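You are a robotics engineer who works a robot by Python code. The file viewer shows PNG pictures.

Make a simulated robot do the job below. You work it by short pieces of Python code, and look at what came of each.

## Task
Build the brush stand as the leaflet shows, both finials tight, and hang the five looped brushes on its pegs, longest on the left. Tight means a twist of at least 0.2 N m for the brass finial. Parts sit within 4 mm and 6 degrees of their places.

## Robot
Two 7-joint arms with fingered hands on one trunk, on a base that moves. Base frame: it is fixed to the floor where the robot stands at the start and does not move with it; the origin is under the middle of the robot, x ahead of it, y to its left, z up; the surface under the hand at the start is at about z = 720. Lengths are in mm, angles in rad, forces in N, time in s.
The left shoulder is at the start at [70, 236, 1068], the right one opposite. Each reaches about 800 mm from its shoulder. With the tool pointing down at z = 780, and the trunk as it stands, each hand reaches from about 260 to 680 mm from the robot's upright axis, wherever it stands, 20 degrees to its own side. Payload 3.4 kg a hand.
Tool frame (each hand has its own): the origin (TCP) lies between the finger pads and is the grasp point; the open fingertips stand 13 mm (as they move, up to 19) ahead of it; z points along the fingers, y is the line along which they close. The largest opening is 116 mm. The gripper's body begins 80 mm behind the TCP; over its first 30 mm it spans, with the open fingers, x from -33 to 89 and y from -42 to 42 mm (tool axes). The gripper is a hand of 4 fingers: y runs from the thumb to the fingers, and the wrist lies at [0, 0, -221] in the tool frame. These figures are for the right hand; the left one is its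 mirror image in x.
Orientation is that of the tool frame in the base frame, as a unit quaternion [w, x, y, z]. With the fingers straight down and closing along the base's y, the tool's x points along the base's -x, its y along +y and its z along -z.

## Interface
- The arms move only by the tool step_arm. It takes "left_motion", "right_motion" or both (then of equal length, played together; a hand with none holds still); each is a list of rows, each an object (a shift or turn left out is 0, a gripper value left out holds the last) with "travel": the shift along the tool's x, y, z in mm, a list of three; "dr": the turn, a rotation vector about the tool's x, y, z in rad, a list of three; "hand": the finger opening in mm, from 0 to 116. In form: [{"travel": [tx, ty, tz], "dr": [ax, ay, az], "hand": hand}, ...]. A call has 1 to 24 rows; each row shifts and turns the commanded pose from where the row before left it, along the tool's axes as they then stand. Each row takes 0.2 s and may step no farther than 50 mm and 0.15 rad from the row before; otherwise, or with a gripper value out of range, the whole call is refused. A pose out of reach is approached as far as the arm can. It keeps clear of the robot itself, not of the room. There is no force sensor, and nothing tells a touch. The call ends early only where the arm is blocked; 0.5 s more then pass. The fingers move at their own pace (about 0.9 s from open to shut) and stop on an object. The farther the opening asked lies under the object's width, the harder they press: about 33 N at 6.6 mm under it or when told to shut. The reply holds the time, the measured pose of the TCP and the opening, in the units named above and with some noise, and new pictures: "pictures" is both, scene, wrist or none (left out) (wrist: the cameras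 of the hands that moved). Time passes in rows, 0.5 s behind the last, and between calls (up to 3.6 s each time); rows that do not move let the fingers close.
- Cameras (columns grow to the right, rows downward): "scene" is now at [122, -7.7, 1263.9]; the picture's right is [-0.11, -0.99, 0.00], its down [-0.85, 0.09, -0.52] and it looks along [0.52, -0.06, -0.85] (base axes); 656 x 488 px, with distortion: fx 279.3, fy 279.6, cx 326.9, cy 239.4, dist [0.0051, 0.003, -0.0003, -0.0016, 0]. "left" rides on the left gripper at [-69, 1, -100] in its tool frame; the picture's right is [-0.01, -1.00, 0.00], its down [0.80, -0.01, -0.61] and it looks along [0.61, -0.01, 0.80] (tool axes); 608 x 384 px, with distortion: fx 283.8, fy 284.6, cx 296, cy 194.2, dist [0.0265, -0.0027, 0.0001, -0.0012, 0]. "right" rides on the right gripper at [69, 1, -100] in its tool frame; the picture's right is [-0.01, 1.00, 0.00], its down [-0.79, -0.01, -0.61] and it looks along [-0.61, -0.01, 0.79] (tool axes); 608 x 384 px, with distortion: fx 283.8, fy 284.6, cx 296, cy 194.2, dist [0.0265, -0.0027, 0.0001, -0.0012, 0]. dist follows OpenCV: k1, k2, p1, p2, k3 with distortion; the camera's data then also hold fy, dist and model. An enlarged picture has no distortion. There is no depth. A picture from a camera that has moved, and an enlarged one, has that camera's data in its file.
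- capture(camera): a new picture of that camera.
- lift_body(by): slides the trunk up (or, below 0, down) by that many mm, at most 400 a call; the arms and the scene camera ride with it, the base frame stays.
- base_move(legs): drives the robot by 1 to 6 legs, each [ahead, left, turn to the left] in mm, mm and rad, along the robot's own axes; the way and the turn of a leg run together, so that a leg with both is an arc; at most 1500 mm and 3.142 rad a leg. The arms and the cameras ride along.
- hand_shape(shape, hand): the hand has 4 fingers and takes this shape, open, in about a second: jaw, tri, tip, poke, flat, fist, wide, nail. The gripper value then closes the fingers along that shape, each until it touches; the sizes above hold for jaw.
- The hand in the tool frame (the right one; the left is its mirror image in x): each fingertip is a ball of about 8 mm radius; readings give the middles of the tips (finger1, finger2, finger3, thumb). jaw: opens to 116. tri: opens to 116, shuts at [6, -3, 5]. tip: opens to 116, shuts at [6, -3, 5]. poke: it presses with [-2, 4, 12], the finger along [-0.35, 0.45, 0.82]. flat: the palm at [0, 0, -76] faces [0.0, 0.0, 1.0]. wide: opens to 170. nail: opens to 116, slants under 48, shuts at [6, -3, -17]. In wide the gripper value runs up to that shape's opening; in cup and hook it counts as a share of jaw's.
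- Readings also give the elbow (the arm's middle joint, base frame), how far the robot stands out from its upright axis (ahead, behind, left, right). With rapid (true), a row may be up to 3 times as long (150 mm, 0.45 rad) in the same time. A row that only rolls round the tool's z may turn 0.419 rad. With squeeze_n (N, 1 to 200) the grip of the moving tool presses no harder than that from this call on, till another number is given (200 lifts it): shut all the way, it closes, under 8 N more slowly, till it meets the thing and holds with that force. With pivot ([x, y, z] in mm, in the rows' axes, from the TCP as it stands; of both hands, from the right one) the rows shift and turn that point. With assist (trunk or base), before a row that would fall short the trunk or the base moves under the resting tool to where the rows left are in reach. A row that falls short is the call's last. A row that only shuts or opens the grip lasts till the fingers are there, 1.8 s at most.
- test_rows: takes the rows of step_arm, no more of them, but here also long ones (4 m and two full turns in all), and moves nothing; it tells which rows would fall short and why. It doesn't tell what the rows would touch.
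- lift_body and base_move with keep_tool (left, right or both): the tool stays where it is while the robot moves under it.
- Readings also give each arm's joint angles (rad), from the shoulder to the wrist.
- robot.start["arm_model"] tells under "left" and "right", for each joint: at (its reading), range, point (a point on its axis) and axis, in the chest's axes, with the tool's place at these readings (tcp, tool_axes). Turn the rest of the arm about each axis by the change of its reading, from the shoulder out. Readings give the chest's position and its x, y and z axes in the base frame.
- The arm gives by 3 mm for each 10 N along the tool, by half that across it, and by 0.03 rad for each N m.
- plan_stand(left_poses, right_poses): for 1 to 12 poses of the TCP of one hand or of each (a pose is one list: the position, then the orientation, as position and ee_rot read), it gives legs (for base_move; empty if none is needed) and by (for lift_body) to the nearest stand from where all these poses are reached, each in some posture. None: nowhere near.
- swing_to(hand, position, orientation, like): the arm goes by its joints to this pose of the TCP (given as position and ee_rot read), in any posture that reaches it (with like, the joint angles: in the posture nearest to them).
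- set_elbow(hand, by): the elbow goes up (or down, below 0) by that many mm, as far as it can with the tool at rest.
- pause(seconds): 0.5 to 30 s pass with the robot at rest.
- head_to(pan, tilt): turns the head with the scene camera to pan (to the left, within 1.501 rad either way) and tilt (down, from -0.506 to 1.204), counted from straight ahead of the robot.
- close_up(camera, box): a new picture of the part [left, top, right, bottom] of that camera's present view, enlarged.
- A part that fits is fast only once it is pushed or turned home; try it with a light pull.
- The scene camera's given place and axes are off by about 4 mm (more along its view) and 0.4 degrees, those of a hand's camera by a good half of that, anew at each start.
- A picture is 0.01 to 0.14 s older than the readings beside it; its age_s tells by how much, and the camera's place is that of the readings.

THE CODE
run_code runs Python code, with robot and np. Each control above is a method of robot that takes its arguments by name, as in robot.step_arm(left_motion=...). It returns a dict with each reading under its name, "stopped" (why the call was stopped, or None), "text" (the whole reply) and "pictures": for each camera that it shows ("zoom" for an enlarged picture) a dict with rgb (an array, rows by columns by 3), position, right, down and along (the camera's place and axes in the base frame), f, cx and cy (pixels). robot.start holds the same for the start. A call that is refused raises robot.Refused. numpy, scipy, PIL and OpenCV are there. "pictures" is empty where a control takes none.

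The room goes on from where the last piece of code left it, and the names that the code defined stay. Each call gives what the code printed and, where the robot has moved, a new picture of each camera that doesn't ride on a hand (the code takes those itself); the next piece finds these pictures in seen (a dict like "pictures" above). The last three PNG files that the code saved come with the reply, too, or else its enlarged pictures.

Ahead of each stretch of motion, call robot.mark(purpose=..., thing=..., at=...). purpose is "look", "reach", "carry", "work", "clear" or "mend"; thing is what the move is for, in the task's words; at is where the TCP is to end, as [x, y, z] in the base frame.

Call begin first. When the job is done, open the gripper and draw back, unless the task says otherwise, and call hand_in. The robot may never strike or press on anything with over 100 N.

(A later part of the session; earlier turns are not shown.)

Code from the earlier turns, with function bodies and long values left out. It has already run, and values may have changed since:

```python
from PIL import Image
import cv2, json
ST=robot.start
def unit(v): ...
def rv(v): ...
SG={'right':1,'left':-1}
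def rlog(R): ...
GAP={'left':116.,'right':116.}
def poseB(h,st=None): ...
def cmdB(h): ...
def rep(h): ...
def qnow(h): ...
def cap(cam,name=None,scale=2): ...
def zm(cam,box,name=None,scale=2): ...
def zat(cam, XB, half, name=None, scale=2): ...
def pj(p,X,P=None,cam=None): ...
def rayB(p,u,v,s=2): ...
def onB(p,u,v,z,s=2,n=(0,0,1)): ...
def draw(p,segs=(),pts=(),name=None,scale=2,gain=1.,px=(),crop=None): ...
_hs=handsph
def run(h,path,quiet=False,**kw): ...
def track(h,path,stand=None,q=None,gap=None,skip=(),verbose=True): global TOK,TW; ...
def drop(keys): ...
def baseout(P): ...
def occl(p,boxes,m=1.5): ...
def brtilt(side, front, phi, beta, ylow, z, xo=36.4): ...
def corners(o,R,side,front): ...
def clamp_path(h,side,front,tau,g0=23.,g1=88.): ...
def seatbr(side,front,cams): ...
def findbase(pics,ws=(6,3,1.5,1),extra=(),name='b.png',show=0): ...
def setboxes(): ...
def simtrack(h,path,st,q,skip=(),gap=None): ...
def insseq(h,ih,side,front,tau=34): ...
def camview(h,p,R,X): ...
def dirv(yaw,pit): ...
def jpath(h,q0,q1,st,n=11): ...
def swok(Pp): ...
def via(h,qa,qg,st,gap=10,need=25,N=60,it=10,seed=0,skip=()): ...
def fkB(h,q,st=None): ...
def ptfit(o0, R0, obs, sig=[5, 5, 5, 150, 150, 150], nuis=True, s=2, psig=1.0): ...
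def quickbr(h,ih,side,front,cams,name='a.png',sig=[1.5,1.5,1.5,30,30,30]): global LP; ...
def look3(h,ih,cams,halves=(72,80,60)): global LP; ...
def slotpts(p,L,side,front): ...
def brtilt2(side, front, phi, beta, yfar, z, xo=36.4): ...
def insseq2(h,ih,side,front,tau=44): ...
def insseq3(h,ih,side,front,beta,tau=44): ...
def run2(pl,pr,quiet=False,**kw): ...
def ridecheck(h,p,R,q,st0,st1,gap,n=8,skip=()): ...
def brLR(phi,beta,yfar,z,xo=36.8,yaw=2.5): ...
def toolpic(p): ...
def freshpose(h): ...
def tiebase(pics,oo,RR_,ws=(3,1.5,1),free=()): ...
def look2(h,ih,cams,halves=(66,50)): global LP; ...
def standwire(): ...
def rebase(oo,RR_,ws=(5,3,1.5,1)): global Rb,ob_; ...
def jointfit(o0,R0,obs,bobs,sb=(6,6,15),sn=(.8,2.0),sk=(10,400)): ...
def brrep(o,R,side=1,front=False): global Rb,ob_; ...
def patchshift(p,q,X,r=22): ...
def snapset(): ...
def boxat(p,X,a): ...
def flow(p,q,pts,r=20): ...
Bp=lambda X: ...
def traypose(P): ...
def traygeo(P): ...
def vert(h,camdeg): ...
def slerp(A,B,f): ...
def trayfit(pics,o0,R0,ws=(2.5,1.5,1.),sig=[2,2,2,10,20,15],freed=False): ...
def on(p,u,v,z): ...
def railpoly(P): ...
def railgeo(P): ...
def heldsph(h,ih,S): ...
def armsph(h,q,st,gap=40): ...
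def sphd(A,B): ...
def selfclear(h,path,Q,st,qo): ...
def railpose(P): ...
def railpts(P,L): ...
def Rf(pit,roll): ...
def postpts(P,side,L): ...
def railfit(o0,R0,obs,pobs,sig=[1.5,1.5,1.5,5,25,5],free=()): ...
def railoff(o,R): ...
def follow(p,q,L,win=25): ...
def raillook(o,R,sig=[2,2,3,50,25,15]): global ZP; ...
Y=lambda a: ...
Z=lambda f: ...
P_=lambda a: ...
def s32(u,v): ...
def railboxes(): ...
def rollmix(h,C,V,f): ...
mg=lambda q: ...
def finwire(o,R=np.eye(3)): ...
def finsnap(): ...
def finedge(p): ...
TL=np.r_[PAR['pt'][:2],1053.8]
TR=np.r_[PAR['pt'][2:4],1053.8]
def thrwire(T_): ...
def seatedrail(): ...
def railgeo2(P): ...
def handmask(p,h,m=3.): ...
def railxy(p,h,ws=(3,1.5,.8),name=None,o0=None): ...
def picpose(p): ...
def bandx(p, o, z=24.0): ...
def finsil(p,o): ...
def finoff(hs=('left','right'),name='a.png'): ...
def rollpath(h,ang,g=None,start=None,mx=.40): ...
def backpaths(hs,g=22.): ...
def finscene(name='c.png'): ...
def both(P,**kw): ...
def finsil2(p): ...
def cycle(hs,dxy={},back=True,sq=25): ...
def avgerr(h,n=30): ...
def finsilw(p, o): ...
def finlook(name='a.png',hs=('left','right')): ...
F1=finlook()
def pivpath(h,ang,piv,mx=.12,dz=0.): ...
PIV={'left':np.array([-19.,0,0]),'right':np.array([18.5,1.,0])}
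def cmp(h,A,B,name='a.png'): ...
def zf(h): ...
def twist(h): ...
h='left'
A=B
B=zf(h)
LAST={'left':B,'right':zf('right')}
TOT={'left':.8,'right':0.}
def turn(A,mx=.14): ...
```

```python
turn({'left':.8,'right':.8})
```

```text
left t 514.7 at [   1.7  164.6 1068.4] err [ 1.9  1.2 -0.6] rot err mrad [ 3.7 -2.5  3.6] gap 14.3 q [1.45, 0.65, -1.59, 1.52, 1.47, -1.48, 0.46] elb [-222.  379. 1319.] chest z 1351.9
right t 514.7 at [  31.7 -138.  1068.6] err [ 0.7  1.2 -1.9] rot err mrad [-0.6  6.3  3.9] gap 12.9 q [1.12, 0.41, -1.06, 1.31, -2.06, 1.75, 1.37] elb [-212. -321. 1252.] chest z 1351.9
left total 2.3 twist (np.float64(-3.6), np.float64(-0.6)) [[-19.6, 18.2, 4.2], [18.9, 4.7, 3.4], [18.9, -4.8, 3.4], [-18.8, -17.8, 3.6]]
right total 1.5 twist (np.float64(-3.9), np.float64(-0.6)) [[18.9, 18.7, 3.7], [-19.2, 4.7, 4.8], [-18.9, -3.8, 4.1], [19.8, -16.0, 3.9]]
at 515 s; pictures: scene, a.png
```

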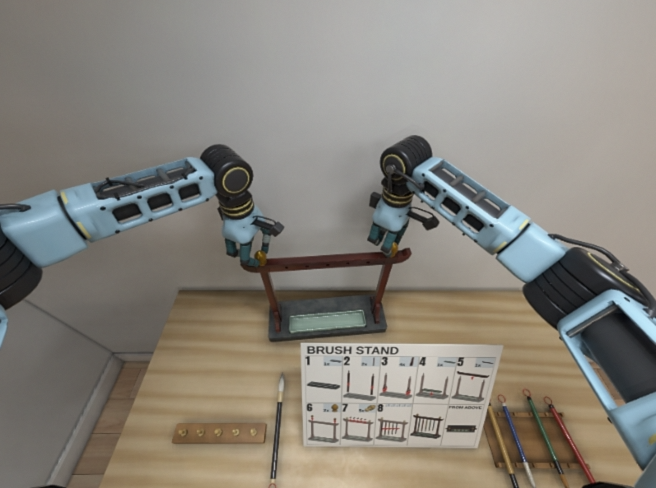

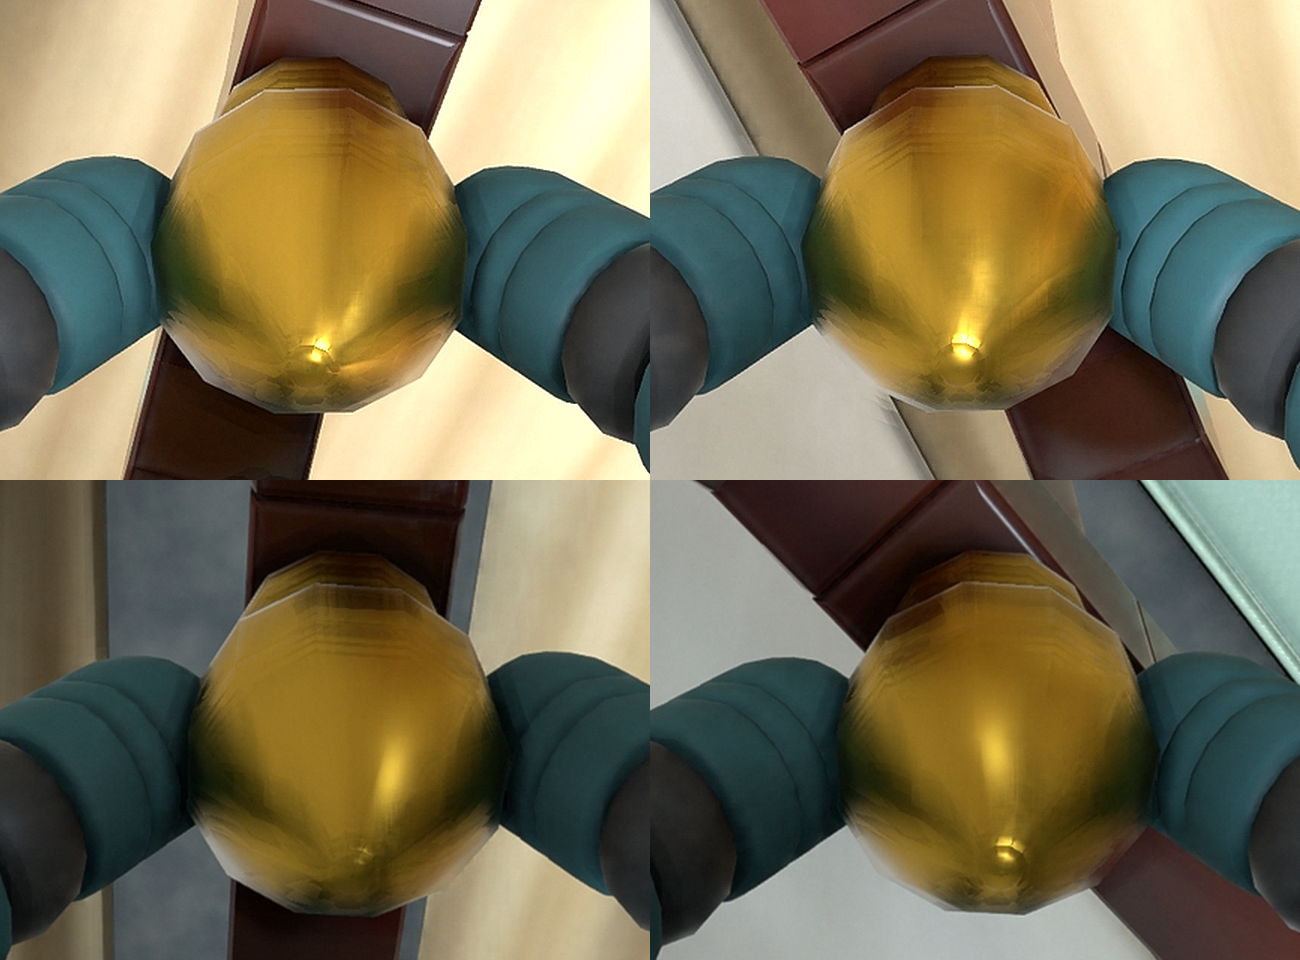

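```python
print(ST['time'],TOT); rep('left'); rep('right')
ZP=[zat('scene',x+[0,0,0],50) for x in (TL,TR)]
Image.fromarray(np.hstack([draw(p,scale=3,gain=1.6,crop=[634,350,1334,1050]) for p in ZP])).save('c.png')
```

```text
514.7 {'left': 2.3, 'right': 1.5}
left t 514.7 at [   1.7  164.6 1068.4] err [ 1.9  1.2 -0.6] rot err mrad [ 3.7 -2.5  3.6] gap 14.3 q [1.45, 0.65, -1.59, 1.52, 1.47, -1.48, 0.46] elb [-222.  379. 1319.] chest z 1351.9
right t 514.7 at [  31.7 -138.  1068.6] err [ 0.7  1.2 -1.9] rot err mrad [-0.6  6.3  3.9] gap 12.9 q [1.12, 0.41, -1.06, 1.31, -2.06, 1.75, 1.37] elb [-212. -321. 1252.] chest z 1351.9
at 515 s; pictures: c.png
```

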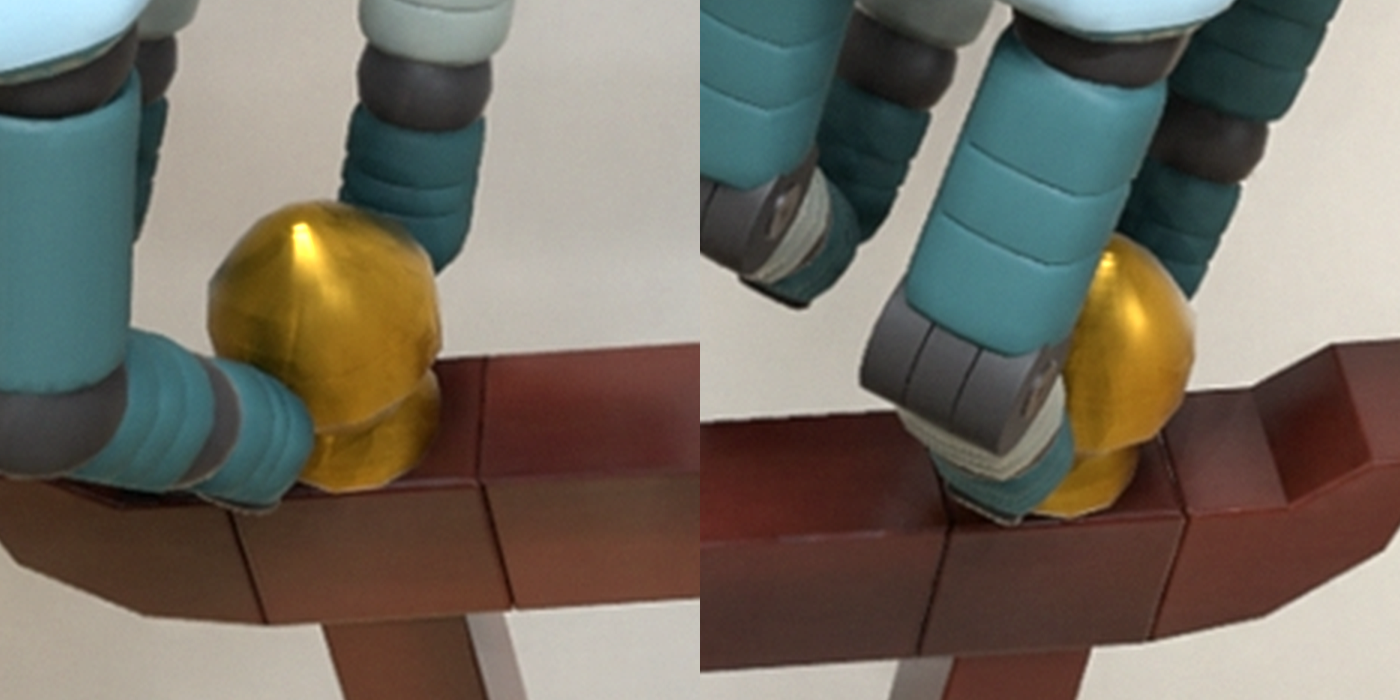

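```python
turn({'left':.75,'right':.75})
```

```text
Traceback (most recent call last):
  File "code295", line 1, in <module>
    turn({'left':.75,'right':.75})
    ~~~~^^^^^^^^^^^^^^^^^^^^^^^^^^
  File "code292", line 5, in turn
    track(h,P[h],skip=('rail0','rail1','rail2','rail3','rail4','rail5','postL','postR'),verbose=False,gap=27); assert TOK and TW>5,(h,TOK,TW)
                                                                                                                      ^^^^^^^^^^^^
AssertionError: ('right', True, 4)
at 515 s; pictures: none, as the robot has not moved
```

```python
h='right'; H=_hs(h,27)
for a in (0,.25,.5,.75,1.,1.25,1.5):
    p,R,g=pivpath(h,a+1e-6,PIV[h])[-1]; X=p+H[:,:3]@R.T; d=112-X[:,0]-H[:,3]; i=d.argmin(); print(a,d[i].round(1),H[i])
pr=cap('right','a.png',2); ps=zat('scene',[20,-150,1170],150,'b.png',2)
```

```text
0 31.0 [-19.  -33.8 -42.   11.5]
0.25 20.3 [ -58.    0. -125.   13.]
0.5 10.2 [ -58.    0. -125.   13.]
0.75 4.5 [ -58.    0. -125.   13.]
1.0 3.4 [ -58.    0. -125.   13.]
1.25 7.1 [ -58.    0. -125.   13.]
1.5 15.3 [ -58.    0. -125.   13.]
at 515 s; pictures: a.png, b.png
```

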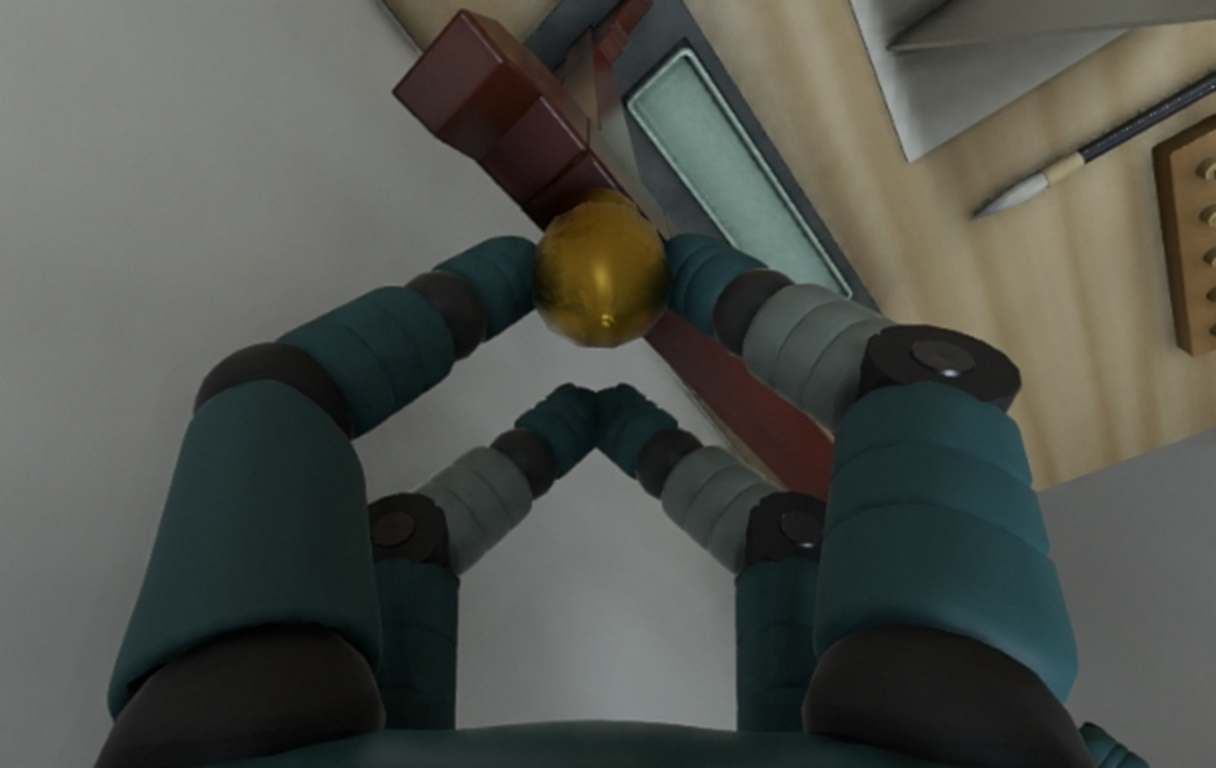

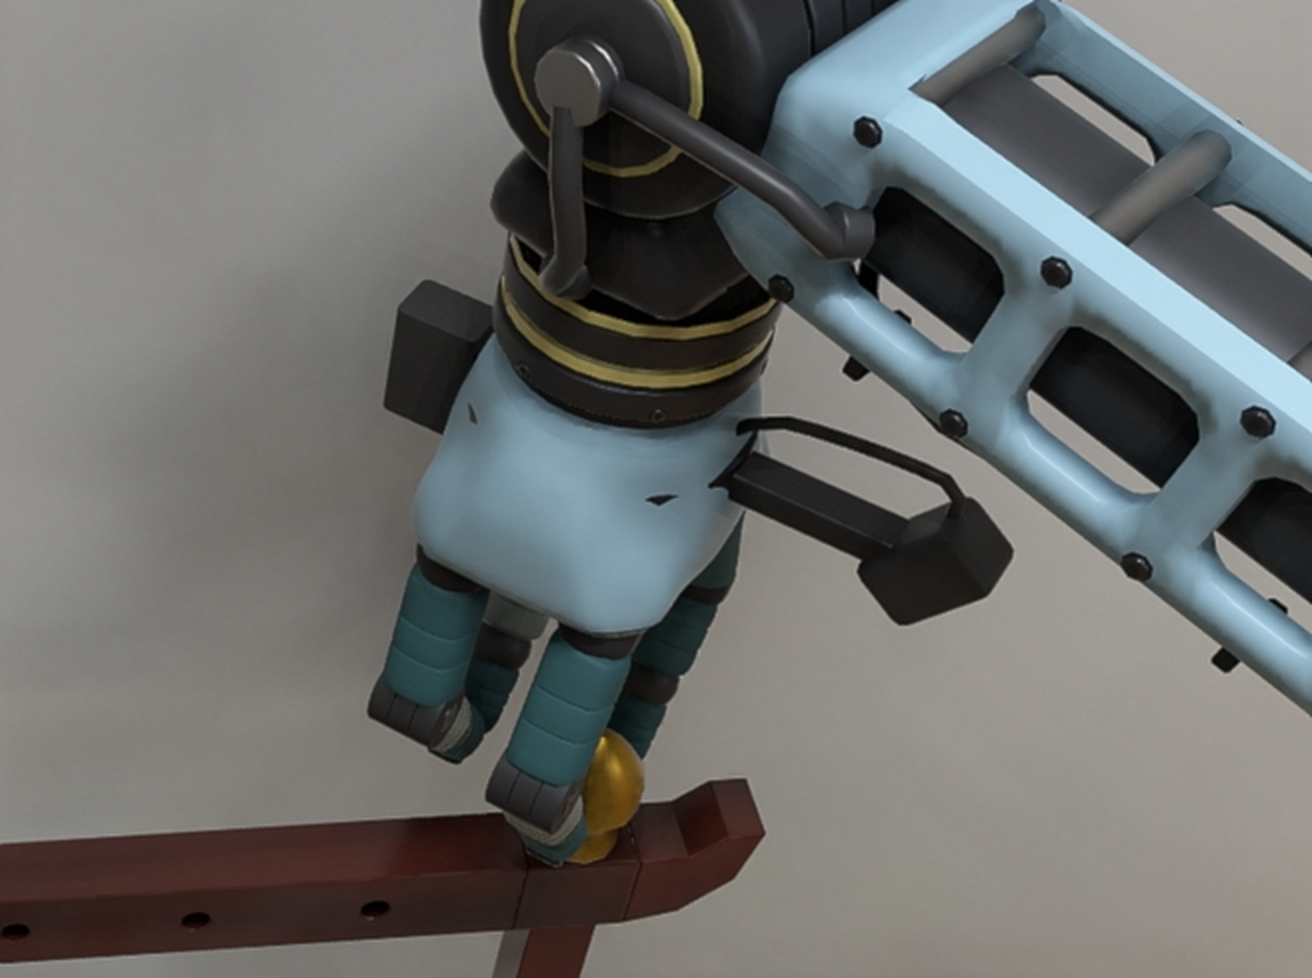

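```python
t,T=poseB('right')
for (u,v) in ((398,303),(425,280),(385,405),(465,338),(443,433)):
    print((u,v),[(T.T@(onB(ps,u,v,t+T@[0,y,0],2,T[:,1])-t)).round(0).tolist() for y in (9,-9)])
print(T.round(2))
```

```text
(398, 303) [[-51.0, 9.0, -127.0], [-59.0, -9.0, -111.0]]
(425, 280) [[-45.0, 9.0, -136.0], [-53.0, -9.0, -121.0]]
(385, 405) [[-50.0, 9.0, -96.0], [-58.0, -9.0, -79.0]]
(465, 338) [[-33.0, 9.0, -125.0], [-40.0, -9.0, -109.0]]
(443, 433) [[-34.0, 9.0, -95.0], [-41.0, -9.0, -78.0]]
[[-0.6 -0.8 -0. ]
 [-0.8  0.6 -0. ]
 [ 0.   0.  -1. ]]
at 515 s; pictures: none, as the robot has not moved
```

```python
def handsph(h,gap):
    s=SG[h]; L=[]; g=gap/2+8
    for x in (-19,19):
        for sy in (-1,1):
            L+=[(x,sy*g,5,8),(x,sy*(g*0.9+6),-18,9.5),(x,sy*(g*0.55+22),-42,11.5),(x,sy*(g*0.25+26),-62,10),(x*.9,sy*27,-91,16),(x*.8,sy*22,-108,18)]
    L+=[(0,0,-135,33),(0,0,-165,33),(0,0,-195,35),(s*75,0,-108,20),(s*50,0,-110,12),(-s*44,0,-103,14),(-s*44,0,-121,14)]
    return np.array(L,float)
_hs=handsph
turn({'left':.75,'right':.75})
```

```text
left t 516.7 at [  11.9  154.2 1069.1] err [2.3 0.7 0.1] rot err mrad [-2.  -0.3 -4.3] gap 14.3 q [1.45, 0.6, -1.59, 1.46, 1.48, -1.47, -0.3] elb [-214.  364. 1322.] chest z 1352.1
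right t 516.7 at [  37.7 -150.  1069.5] err [ 0.1  1.  -1. ] rot err mrad [-2.1  1.9  1.1] gap 12.5 q [1.08, 0.39, -0.96, 1.28, -2.14, 1.79, 2.06] elb [-214. -320. 1242.] chest z 1352.1
left total 3.05 twist (np.float64(4.3), np.float64(3.1)) [[-19.6, 18.2, 4.2], [18.9, 4.7, 3.4], [18.9, -4.8, 3.4], [-18.8, -17.8, 3.6]]
right total 2.25 twist (np.float64(-1.1), np.float64(0.7)) [[18.9, 18.7, 3.7], [-19.2, 4.7, 4.8], [-18.9, -3.8, 4.1], [18.2, -15.5, 3.9]]
at 517 s; pictures: scene, a.png
```

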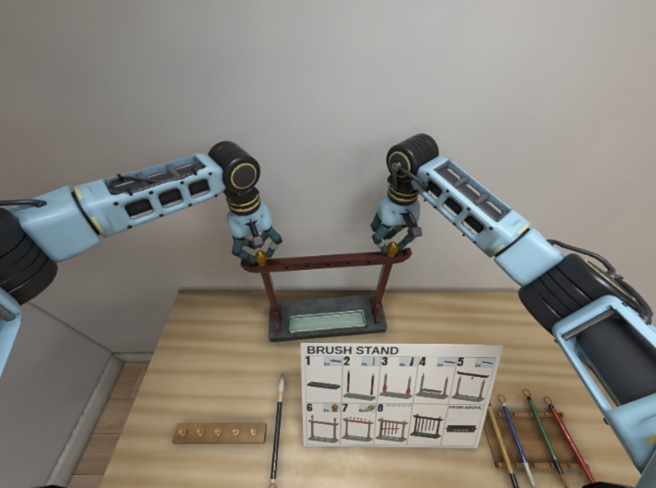

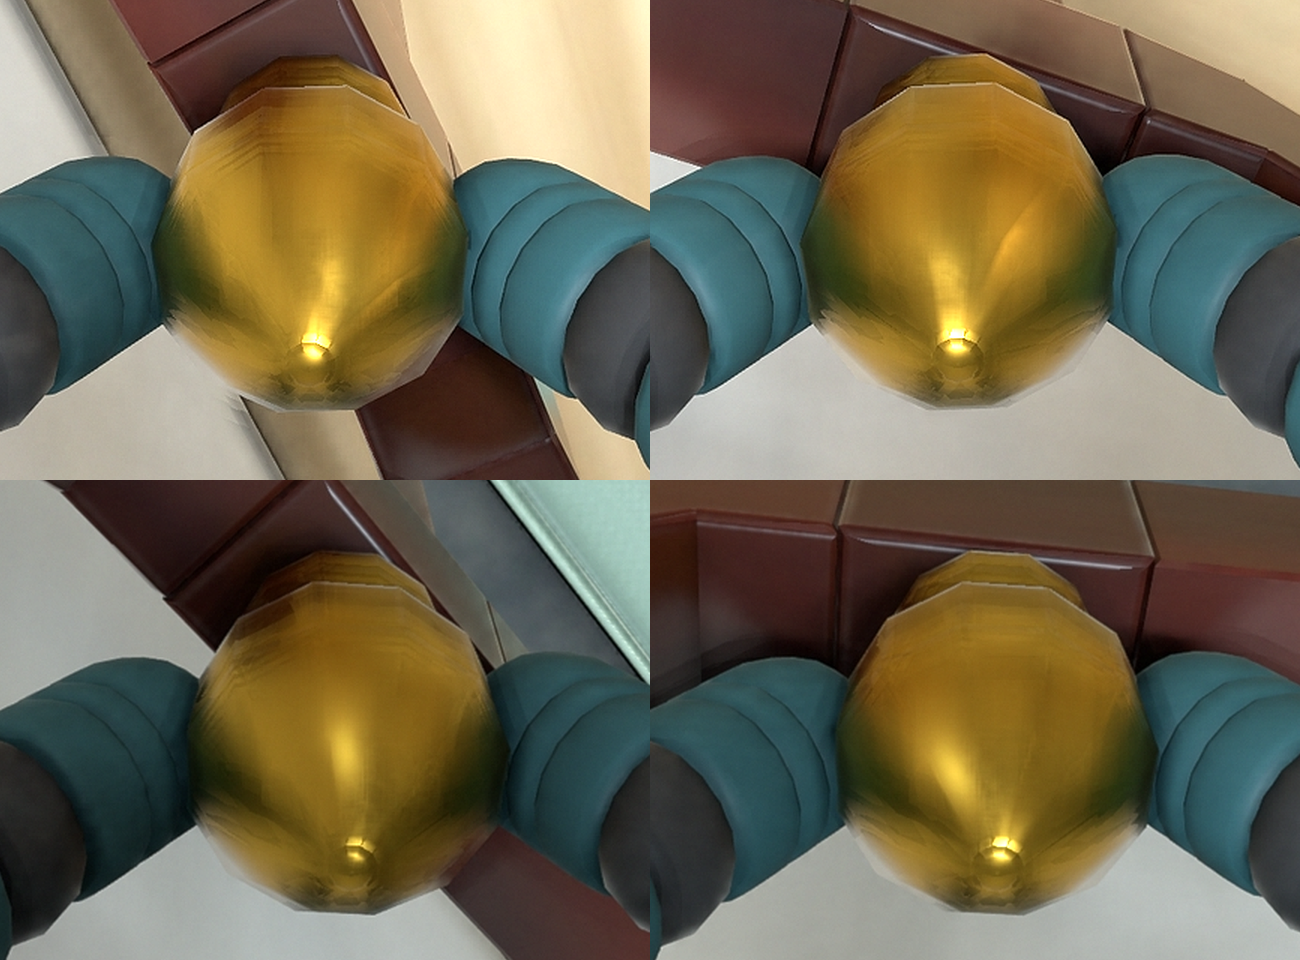

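```python
turn({'left':.85,'right':.85}); S2=finscene('c.png')
```

```text
left t 518.9 at [  11.2  139.1 1069.3] err [1.9 1.2 0.3] rot err mrad [-0.6 -1.9  1.9] gap 14.3 q [1.46, 0.56, -1.6, 1.44, 1.48, -1.47, -1.13] elb [-210.  353. 1323.] chest z 1355.4
right t 518.9 at [  34.6 -166.  1069.8] err [ 1.3 -0.3 -0.7] rot err mrad [0.  0.  1.4] gap 12.5 q [1.0, 0.4, -0.85, 1.32, -2.22, 1.84, 2.86] elb [-224. -323. 1228.] chest z 1355.4
left total 3.9 twist (np.float64(-1.9), np.float64(-0.1)) [[-19.6, 18.2, 4.2], [18.9, 4.7, 3.4], [18.9, -4.8, 3.4], [-18.8, -17.8, 3.6]]
right total 3.1 twist (np.float64(-1.4), np.float64(0.2)) [[18.9, 18.7, 3.7], [-19.2, 4.7, 4.8], [-18.9, -3.8, 4.1], [18.2, -15.5, 3.9]]
at 519 s; pictures: scene, a.png, c.png
```

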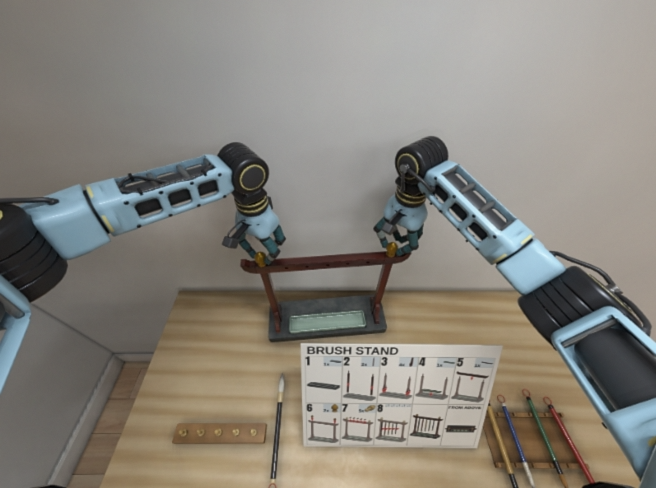

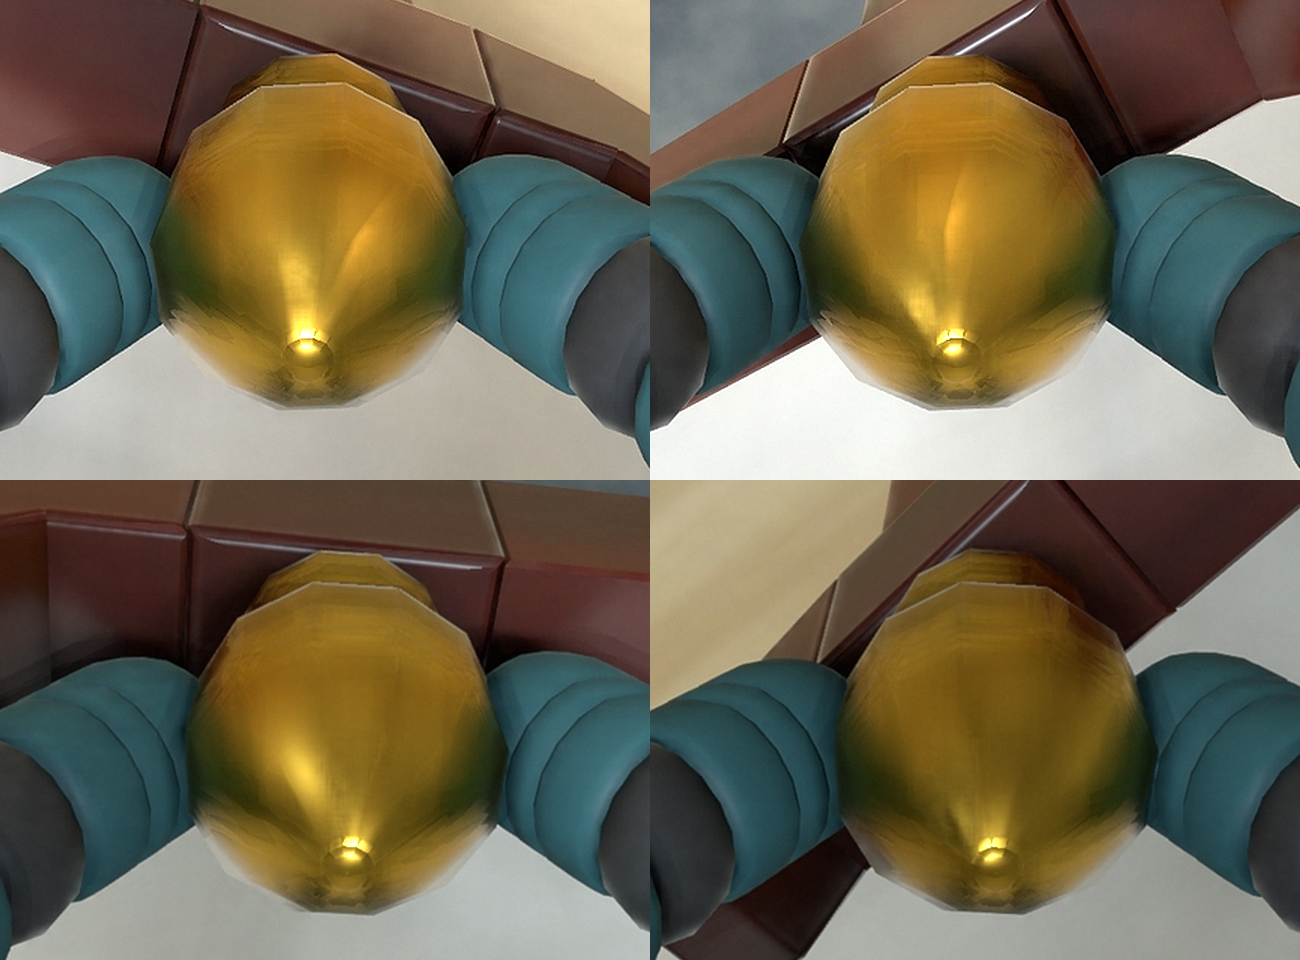

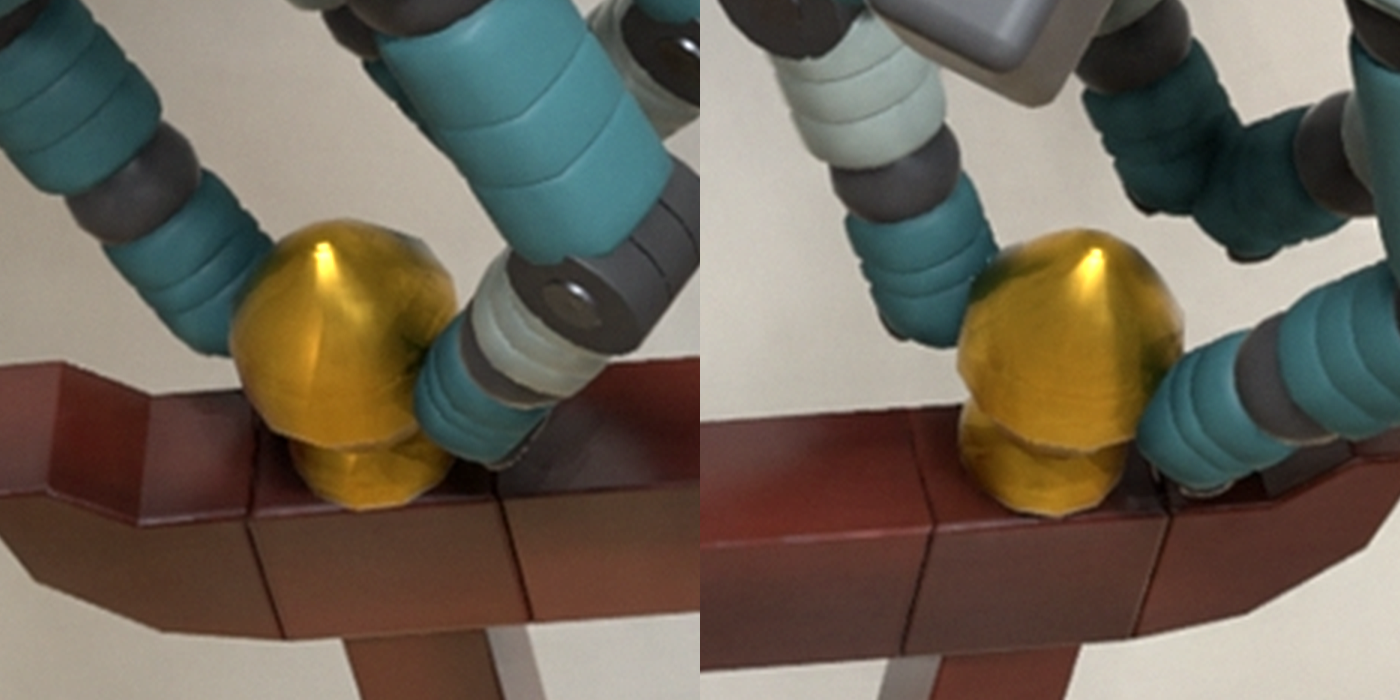

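```python
FT={}
rows=[]
for h,x in (('left',TL),('right',TR)):
    t,T=poseB(h); ax=t+T@PIV[h]; ax[2]=1041.7
    ps=zat('scene',ax,20); ph=zm(h,[246,68,346,131]); FT[h]=(ps,ph,ax)
    u=pj(ps,ax)[0]; x0,y0=int(u[0]*8-400),int(u[1]*8-250)
    a=cv2.resize(np.clip(ps['rgb']*1.7,0,255).astype(np.uint8),None,fx=8,fy=8,interpolation=cv2.INTER_CUBIC)[y0:y0+600,x0:x0+800]
    b=cv2.resize(np.clip(ph['rgb']*1.7,0,255).astype(np.uint8),None,fx=1.5625,fy=1.5625,interpolation=cv2.INTER_CUBIC)[:600]
    FT[h]+=((x0,y0),); rows.append(np.hstack([a,b])); print(h,ax,x0,y0)
Image.fromarray(np.vstack(rows)).save('a.png')
```

```text
left [  -6.   147.2 1041.7] 2219 1704
right [  20.5 -153.9 1041.7] 2209 1720
at 519 s; pictures: a.png
```

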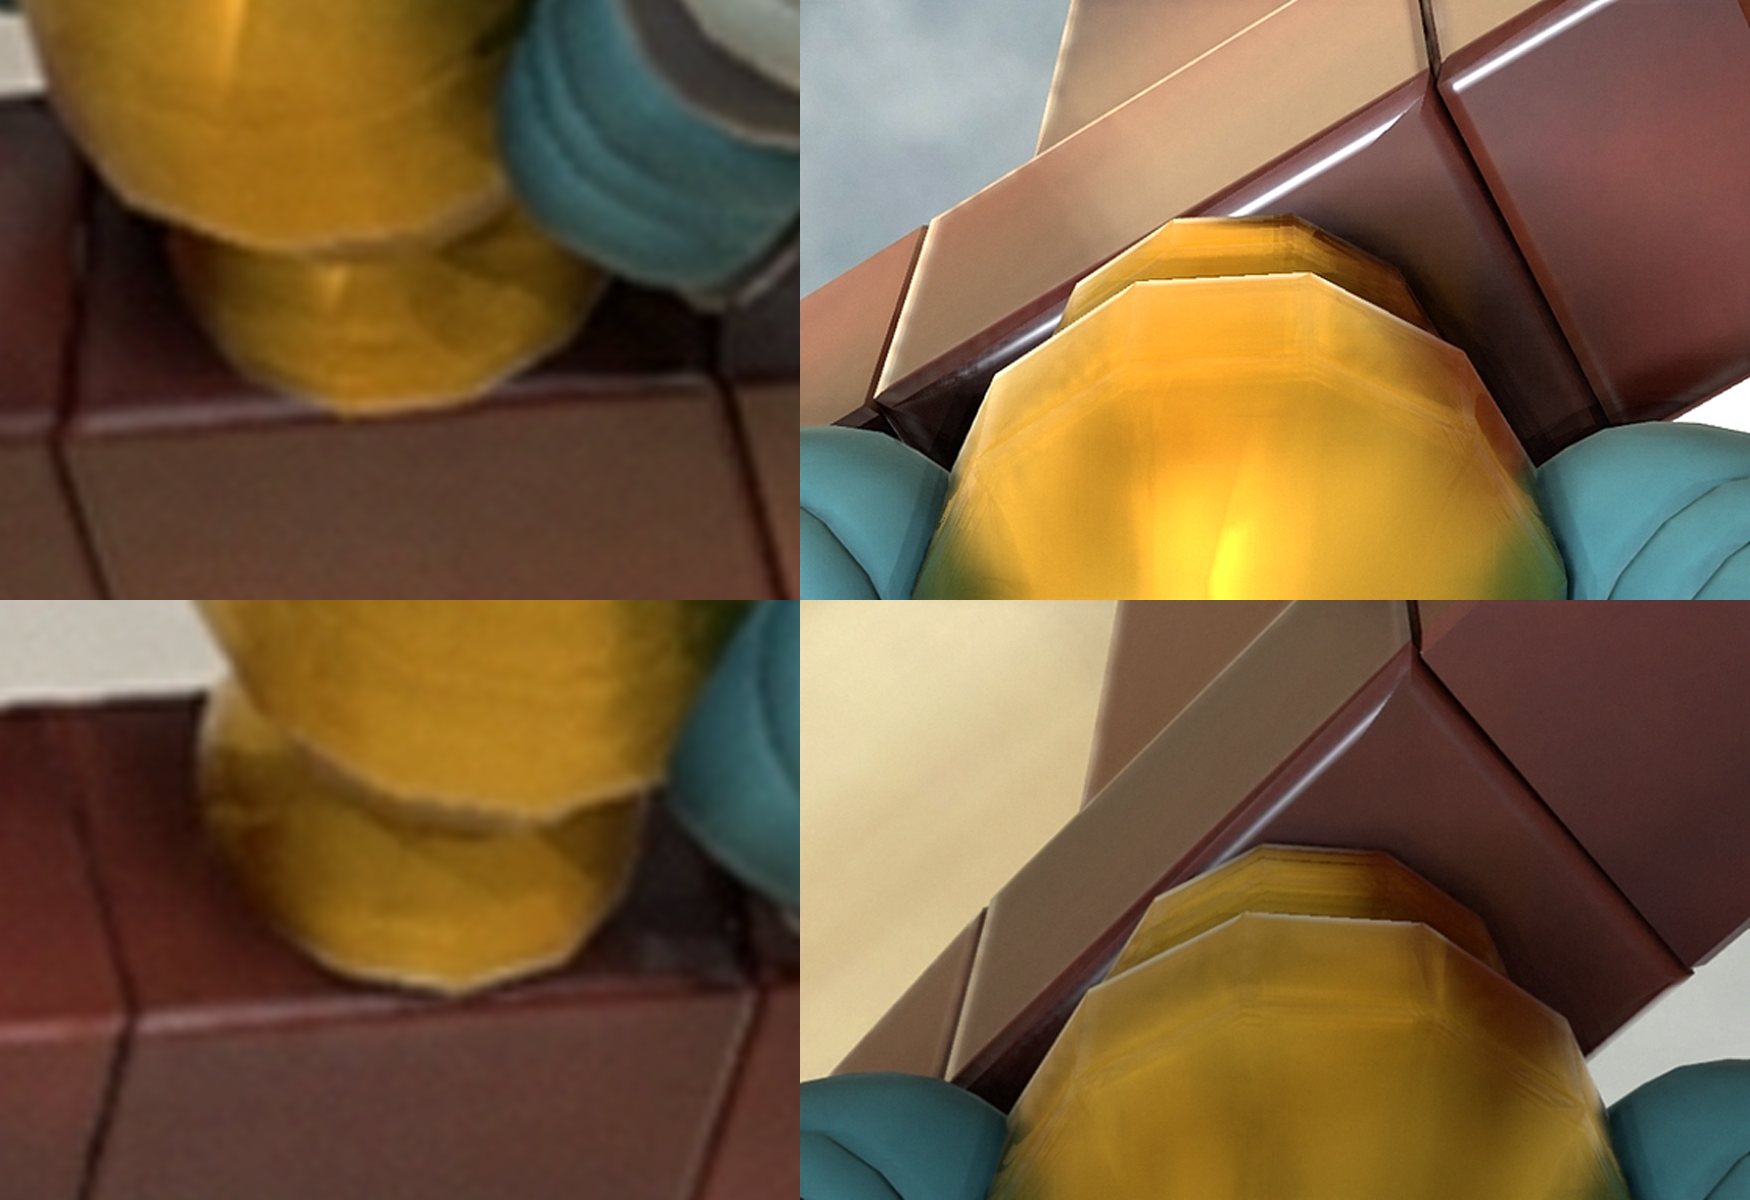

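```python
def tri2(h,us,uh,dy):
    ps,ph,ax,(x0,y0)=FT[h]; o1,d1=rayB(ps,us[0]+x0,us[1]-dy+y0,8); o2,d2=rayB(ph,uh[0]-800,uh[1]-dy,1.5625); d1=unit(d1); d2=unit(d2)
    s=np.linalg.lstsq(np.c_[d1,-d2],o2-o1,rcond=None)[0]; a,b=o1+s[0]*d1,o2+s[1]*d2; return ((a+b)/2).round(2),(a-b).round(2)
for n,us,uh in (('corner out',(60,438),(1435,72)),('corner in',(722,388),(875,402)),('v0',(345,418),(1172,217)),('v+',(475,400),(1077,285)),('v-',(225,375),(1295,215))): print('L',n,*tri2('left',us,uh,0))
for n,us,uh in (('corner in',(132,1036),(1416,650)),('corner out',(762,990),(947,1080)),('v0',(457,995),(1155,900)),('v+',(335,980),(1262,845)),('v++',(245,915),(1390,852))): print('R',n,*tri2('right',us,uh,600))
```

```text
L corner out [ -17.4  161.1 1043.2] [-0.  0. -0.]
L corner in [ -15.   130.8 1043.8] [-0.1  0.1 -0.1]
L v0 [ -17.   147.7 1044.3] [-0.2  0.2 -0.1]
L v+ [ -15.8  142.1 1043.8] [ 0.1 -0.1  0. ]
L v- [ -15.2  153.2 1045.4] [-0.4  0.5 -0.2]
R corner in [  10.  -139.2 1041.3] [-0.2 -0.6  0. ]
R corner out [  12.  -169.1 1041.9] [ 0.1 -0.9  0.3]
R v0 [  11.2 -154.8 1042.9] [-0. -0.  0.]
R v+ [  12.3 -149.3 1042.6] [ 0.   0.1 -0. ]
R v++ [  16.1 -145.2 1042.8] [-0.1 -0.6  0.1]
at 519 s; pictures: none, as the robot has not moved
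```

```python
def tips_(p):
    im=cv2.GaussianBlur(p['rgb'].astype(np.float32),(0,0),.8); R,G,Bl=im[...,0],im[...,1],im[...,2]; m=(G>1.33*R)&(Bl>1.33*R)&(Bl<1.35*G)&(G>25); out=[]
    m=cv2.morphologyEx(m.astype(np.uint8),cv2.MORPH_OPEN,np.ones((5,5),np.uint8))
    n,L,S,_=cv2.connectedComponentsWithStats(m)
    for xs,seed in (((135,175),(215,140)),((425,465),(215,455))):
        k=L[seed]; out.append(np.mean([np.nonzero(L[:,x]==k)[0].min() for x in range(*xs)]) if k else np.nan)
    return np.round(out,1)
def facet_(p):
    # angle of the 12-sided band's outline in the picture, degrees modulo 30
    im=cv2.GaussianBlur(p['rgb'].astype(np.float32),(0,0),.7); m=((im[...,0]>1.45*im[...,2])&(im[...,1]>1.25*im[...,2])).astype(np.uint8)
    return m
for h in ('left','right'): print(h,tips_(F1[h]),tips_(LAST[h]))
print(tips_(A))
h='left'; T0={k:tips_(LAST[k]) for k in LAST}; seq=[LAST[h]]
def step(h,a):
    P=pivpath(h,a,PIV[h],mx=.15); track(h,P,skip=('rail0','rail1','rail2','rail3','rail4','rail5','postL','postR'),verbose=False,gap=27); assert TOK and TW>5,(TOK,TW)
    run(h,P,quiet=True); TOT[h]+=a; LAST[h]=zf(h); d=tips_(LAST[h])-T0[h]; print(h,round(TOT[h],2),'finger shift px',d,'twist px',(d[0]-d[1]).round(1),'wrist',twist(h),'q7',qnow(h)[6]); return d[0]-d[1]
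def strip(seq,name='a.png'):
    ims=[draw(p,scale=1.3,gain=1.5,crop=[130,40,660,440]) for p in seq]; ims+=[ims[0]*0]*((-len(ims))%3); Image.fromarray(np.vstack([np.hstack(ims[i:i+3]) for i in range(0,len(ims),3)])).save(name)
for i in range(4):
    d=step(h,.42); seq.append(LAST[h])
    if not abs(d)<4: break
strip(seq)
```

```text
left [134.4 133.5] [136.8 136.5]
right [145.8 146.8] [151.8 144.8]
[133.6 136.2]
left 4.32 finger shift px [ 2.  -0.5] twist px 2.5 wrist (np.float64(-2.8), np.float64(-0.1)) q7 -1.525
left 4.74 finger shift px [ 0.2 -1.1] twist px 1.3 wrist (np.float64(-1.7), np.float64(0.3)) q7 -1.92
left 5.16 finger shift px [-1.  -9.7] twist px 8.7 wrist (np.float64(-11.4), np.float64(-8.5)) q7 -2.3
at 523 s; pictures: scene, a.png
```

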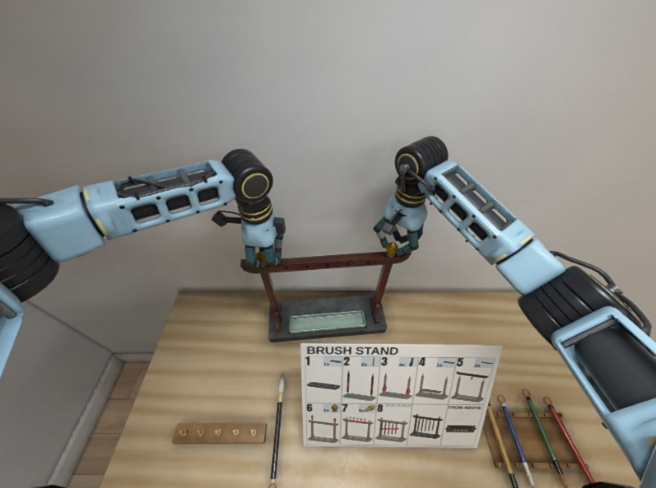

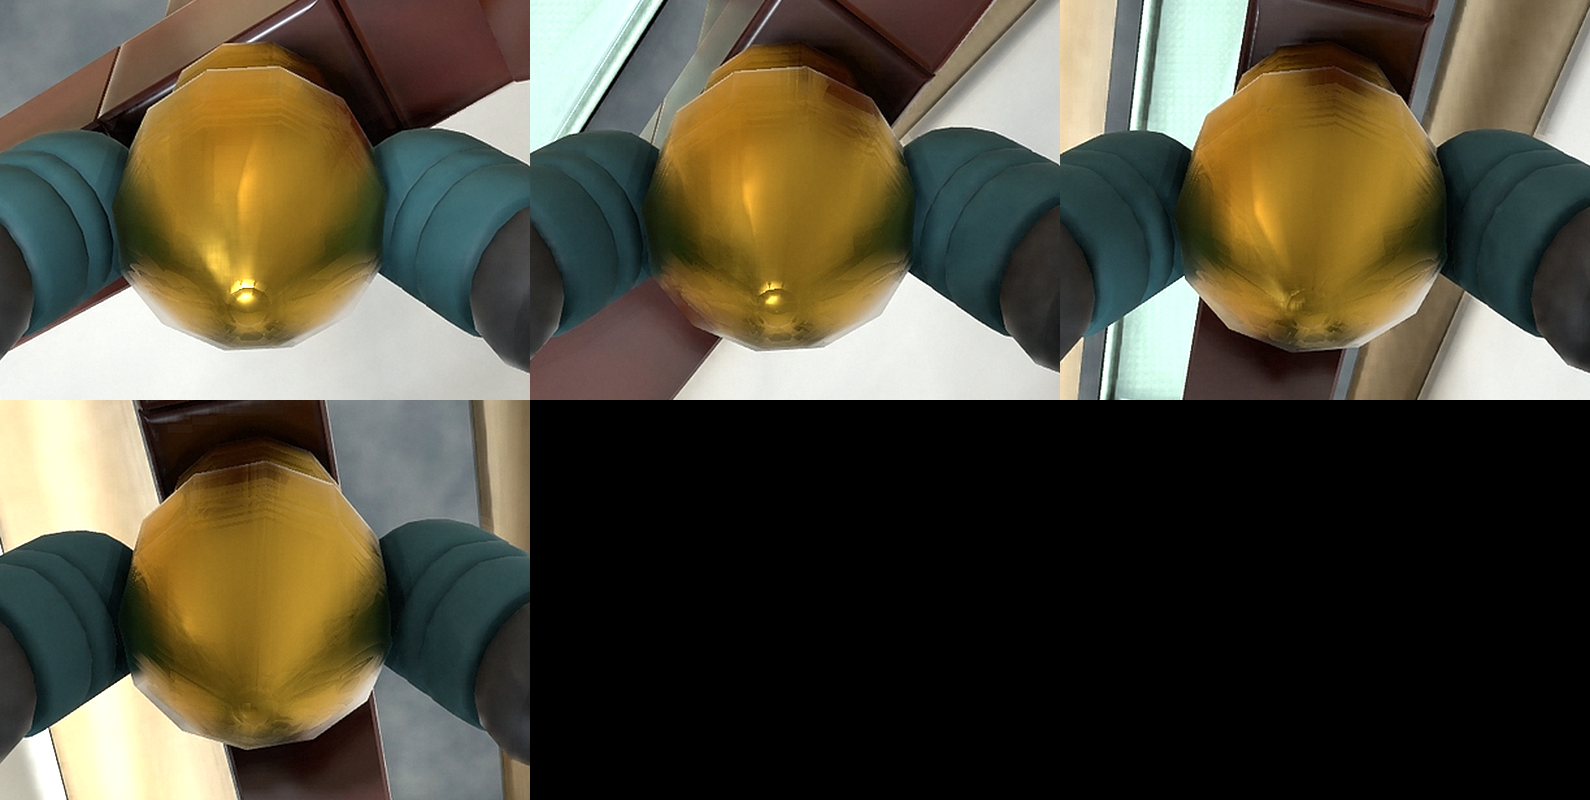

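```python
d=step('left',.12); seq.append(LAST['left']); strip(seq[-3:]); rep('left'); rep('right'); print(ST['left_fingertips'])
```

```text
left 5.28 finger shift px [ -0.8 -11.8] twist px 11.0 wrist (np.float64(-11.0), np.float64(-9.6)) q7 -2.416
left t 524.1 at [ -11.2  128.5 1069.8] err [1.4 0.9 0.8] rot err mrad [-5.  -3.4 11. ] gap 14.5 q [1.48, 0.58, -1.63, 1.55, 1.49, -1.45, -2.42] elb [-211.  361. 1327.] chest z 1353.2
right t 524.1 at [  34.3 -166.1 1069.9] err [ 1.  -0.4 -0.6] rot err mrad [-1.8  0.8  3.3] gap 13.0 q [1.0, 0.4, -0.85, 1.32, -2.22, 1.84, 2.86] elb [-220. -321. 1229.] chest z 1353.2
[[-19.6, 18.2, 4.2], [18.9, 4.7, 3.4], [18.9, -4.8, 3.4], [-20.1, -17.7, 4.8]]
at 524 s; pictures: scene, a.png
```

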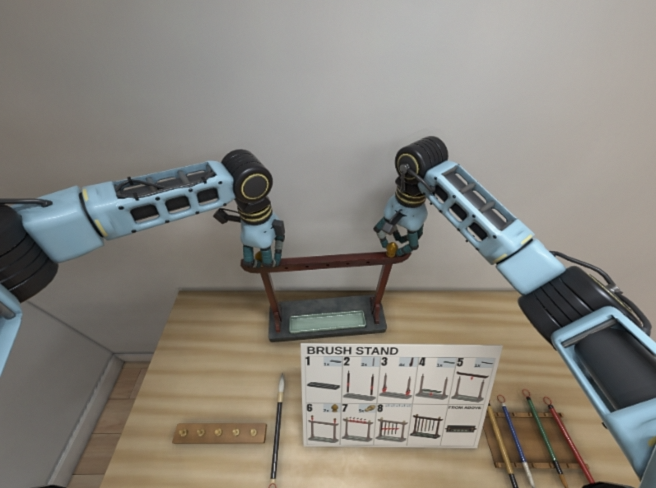

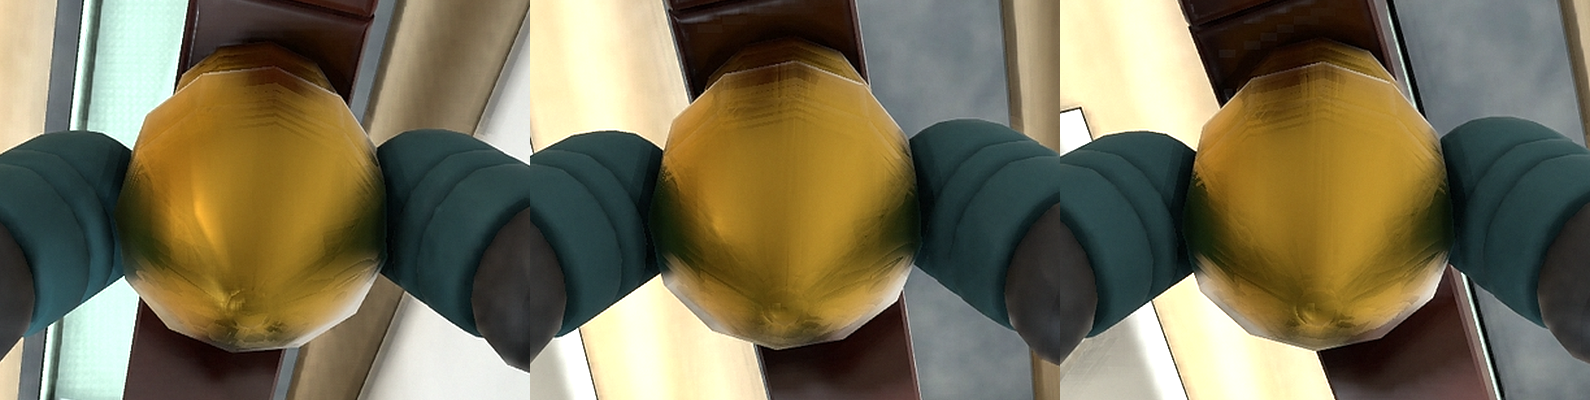

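```python
d=step('left',.13); seq.append(LAST['left']); strip(seq[-3:]); rep('left'); rep('right'); print(ST['left_fingertips'])
```

```text
left 5.41 finger shift px [ 0.4 -5.3] twist px 5.7 wrist (np.float64(-4.8), np.float64(-5.0)) q7 -2.545
left t 525.1 at [ -13.3  130.5 1068.9] err [ 1.7  2.1 -0.1] rot err mrad [-1.7 -1.   4.8] gap 14.4 q [1.48, 0.59, -1.63, 1.56, 1.49, -1.45, -2.54] elb [-215.  364. 1328.] chest z 1353.2
right t 525.1 at [  34.  -165.4 1068.3] err [ 0.7  0.2 -2.2] rot err mrad [-1.8  0.8  3.3] gap 12.7 q [1.0, 0.4, -0.85, 1.32, -2.22, 1.84, 2.86] elb [-225. -323. 1228.] chest z 1353.2
[[-19.2, 17.1, 3.6], [18.9, 4.7, 3.4], [18.9, -4.8, 3.4], [-19.0, -18.4, 3.5]]
at 525 s; pictures: scene, a.png
```

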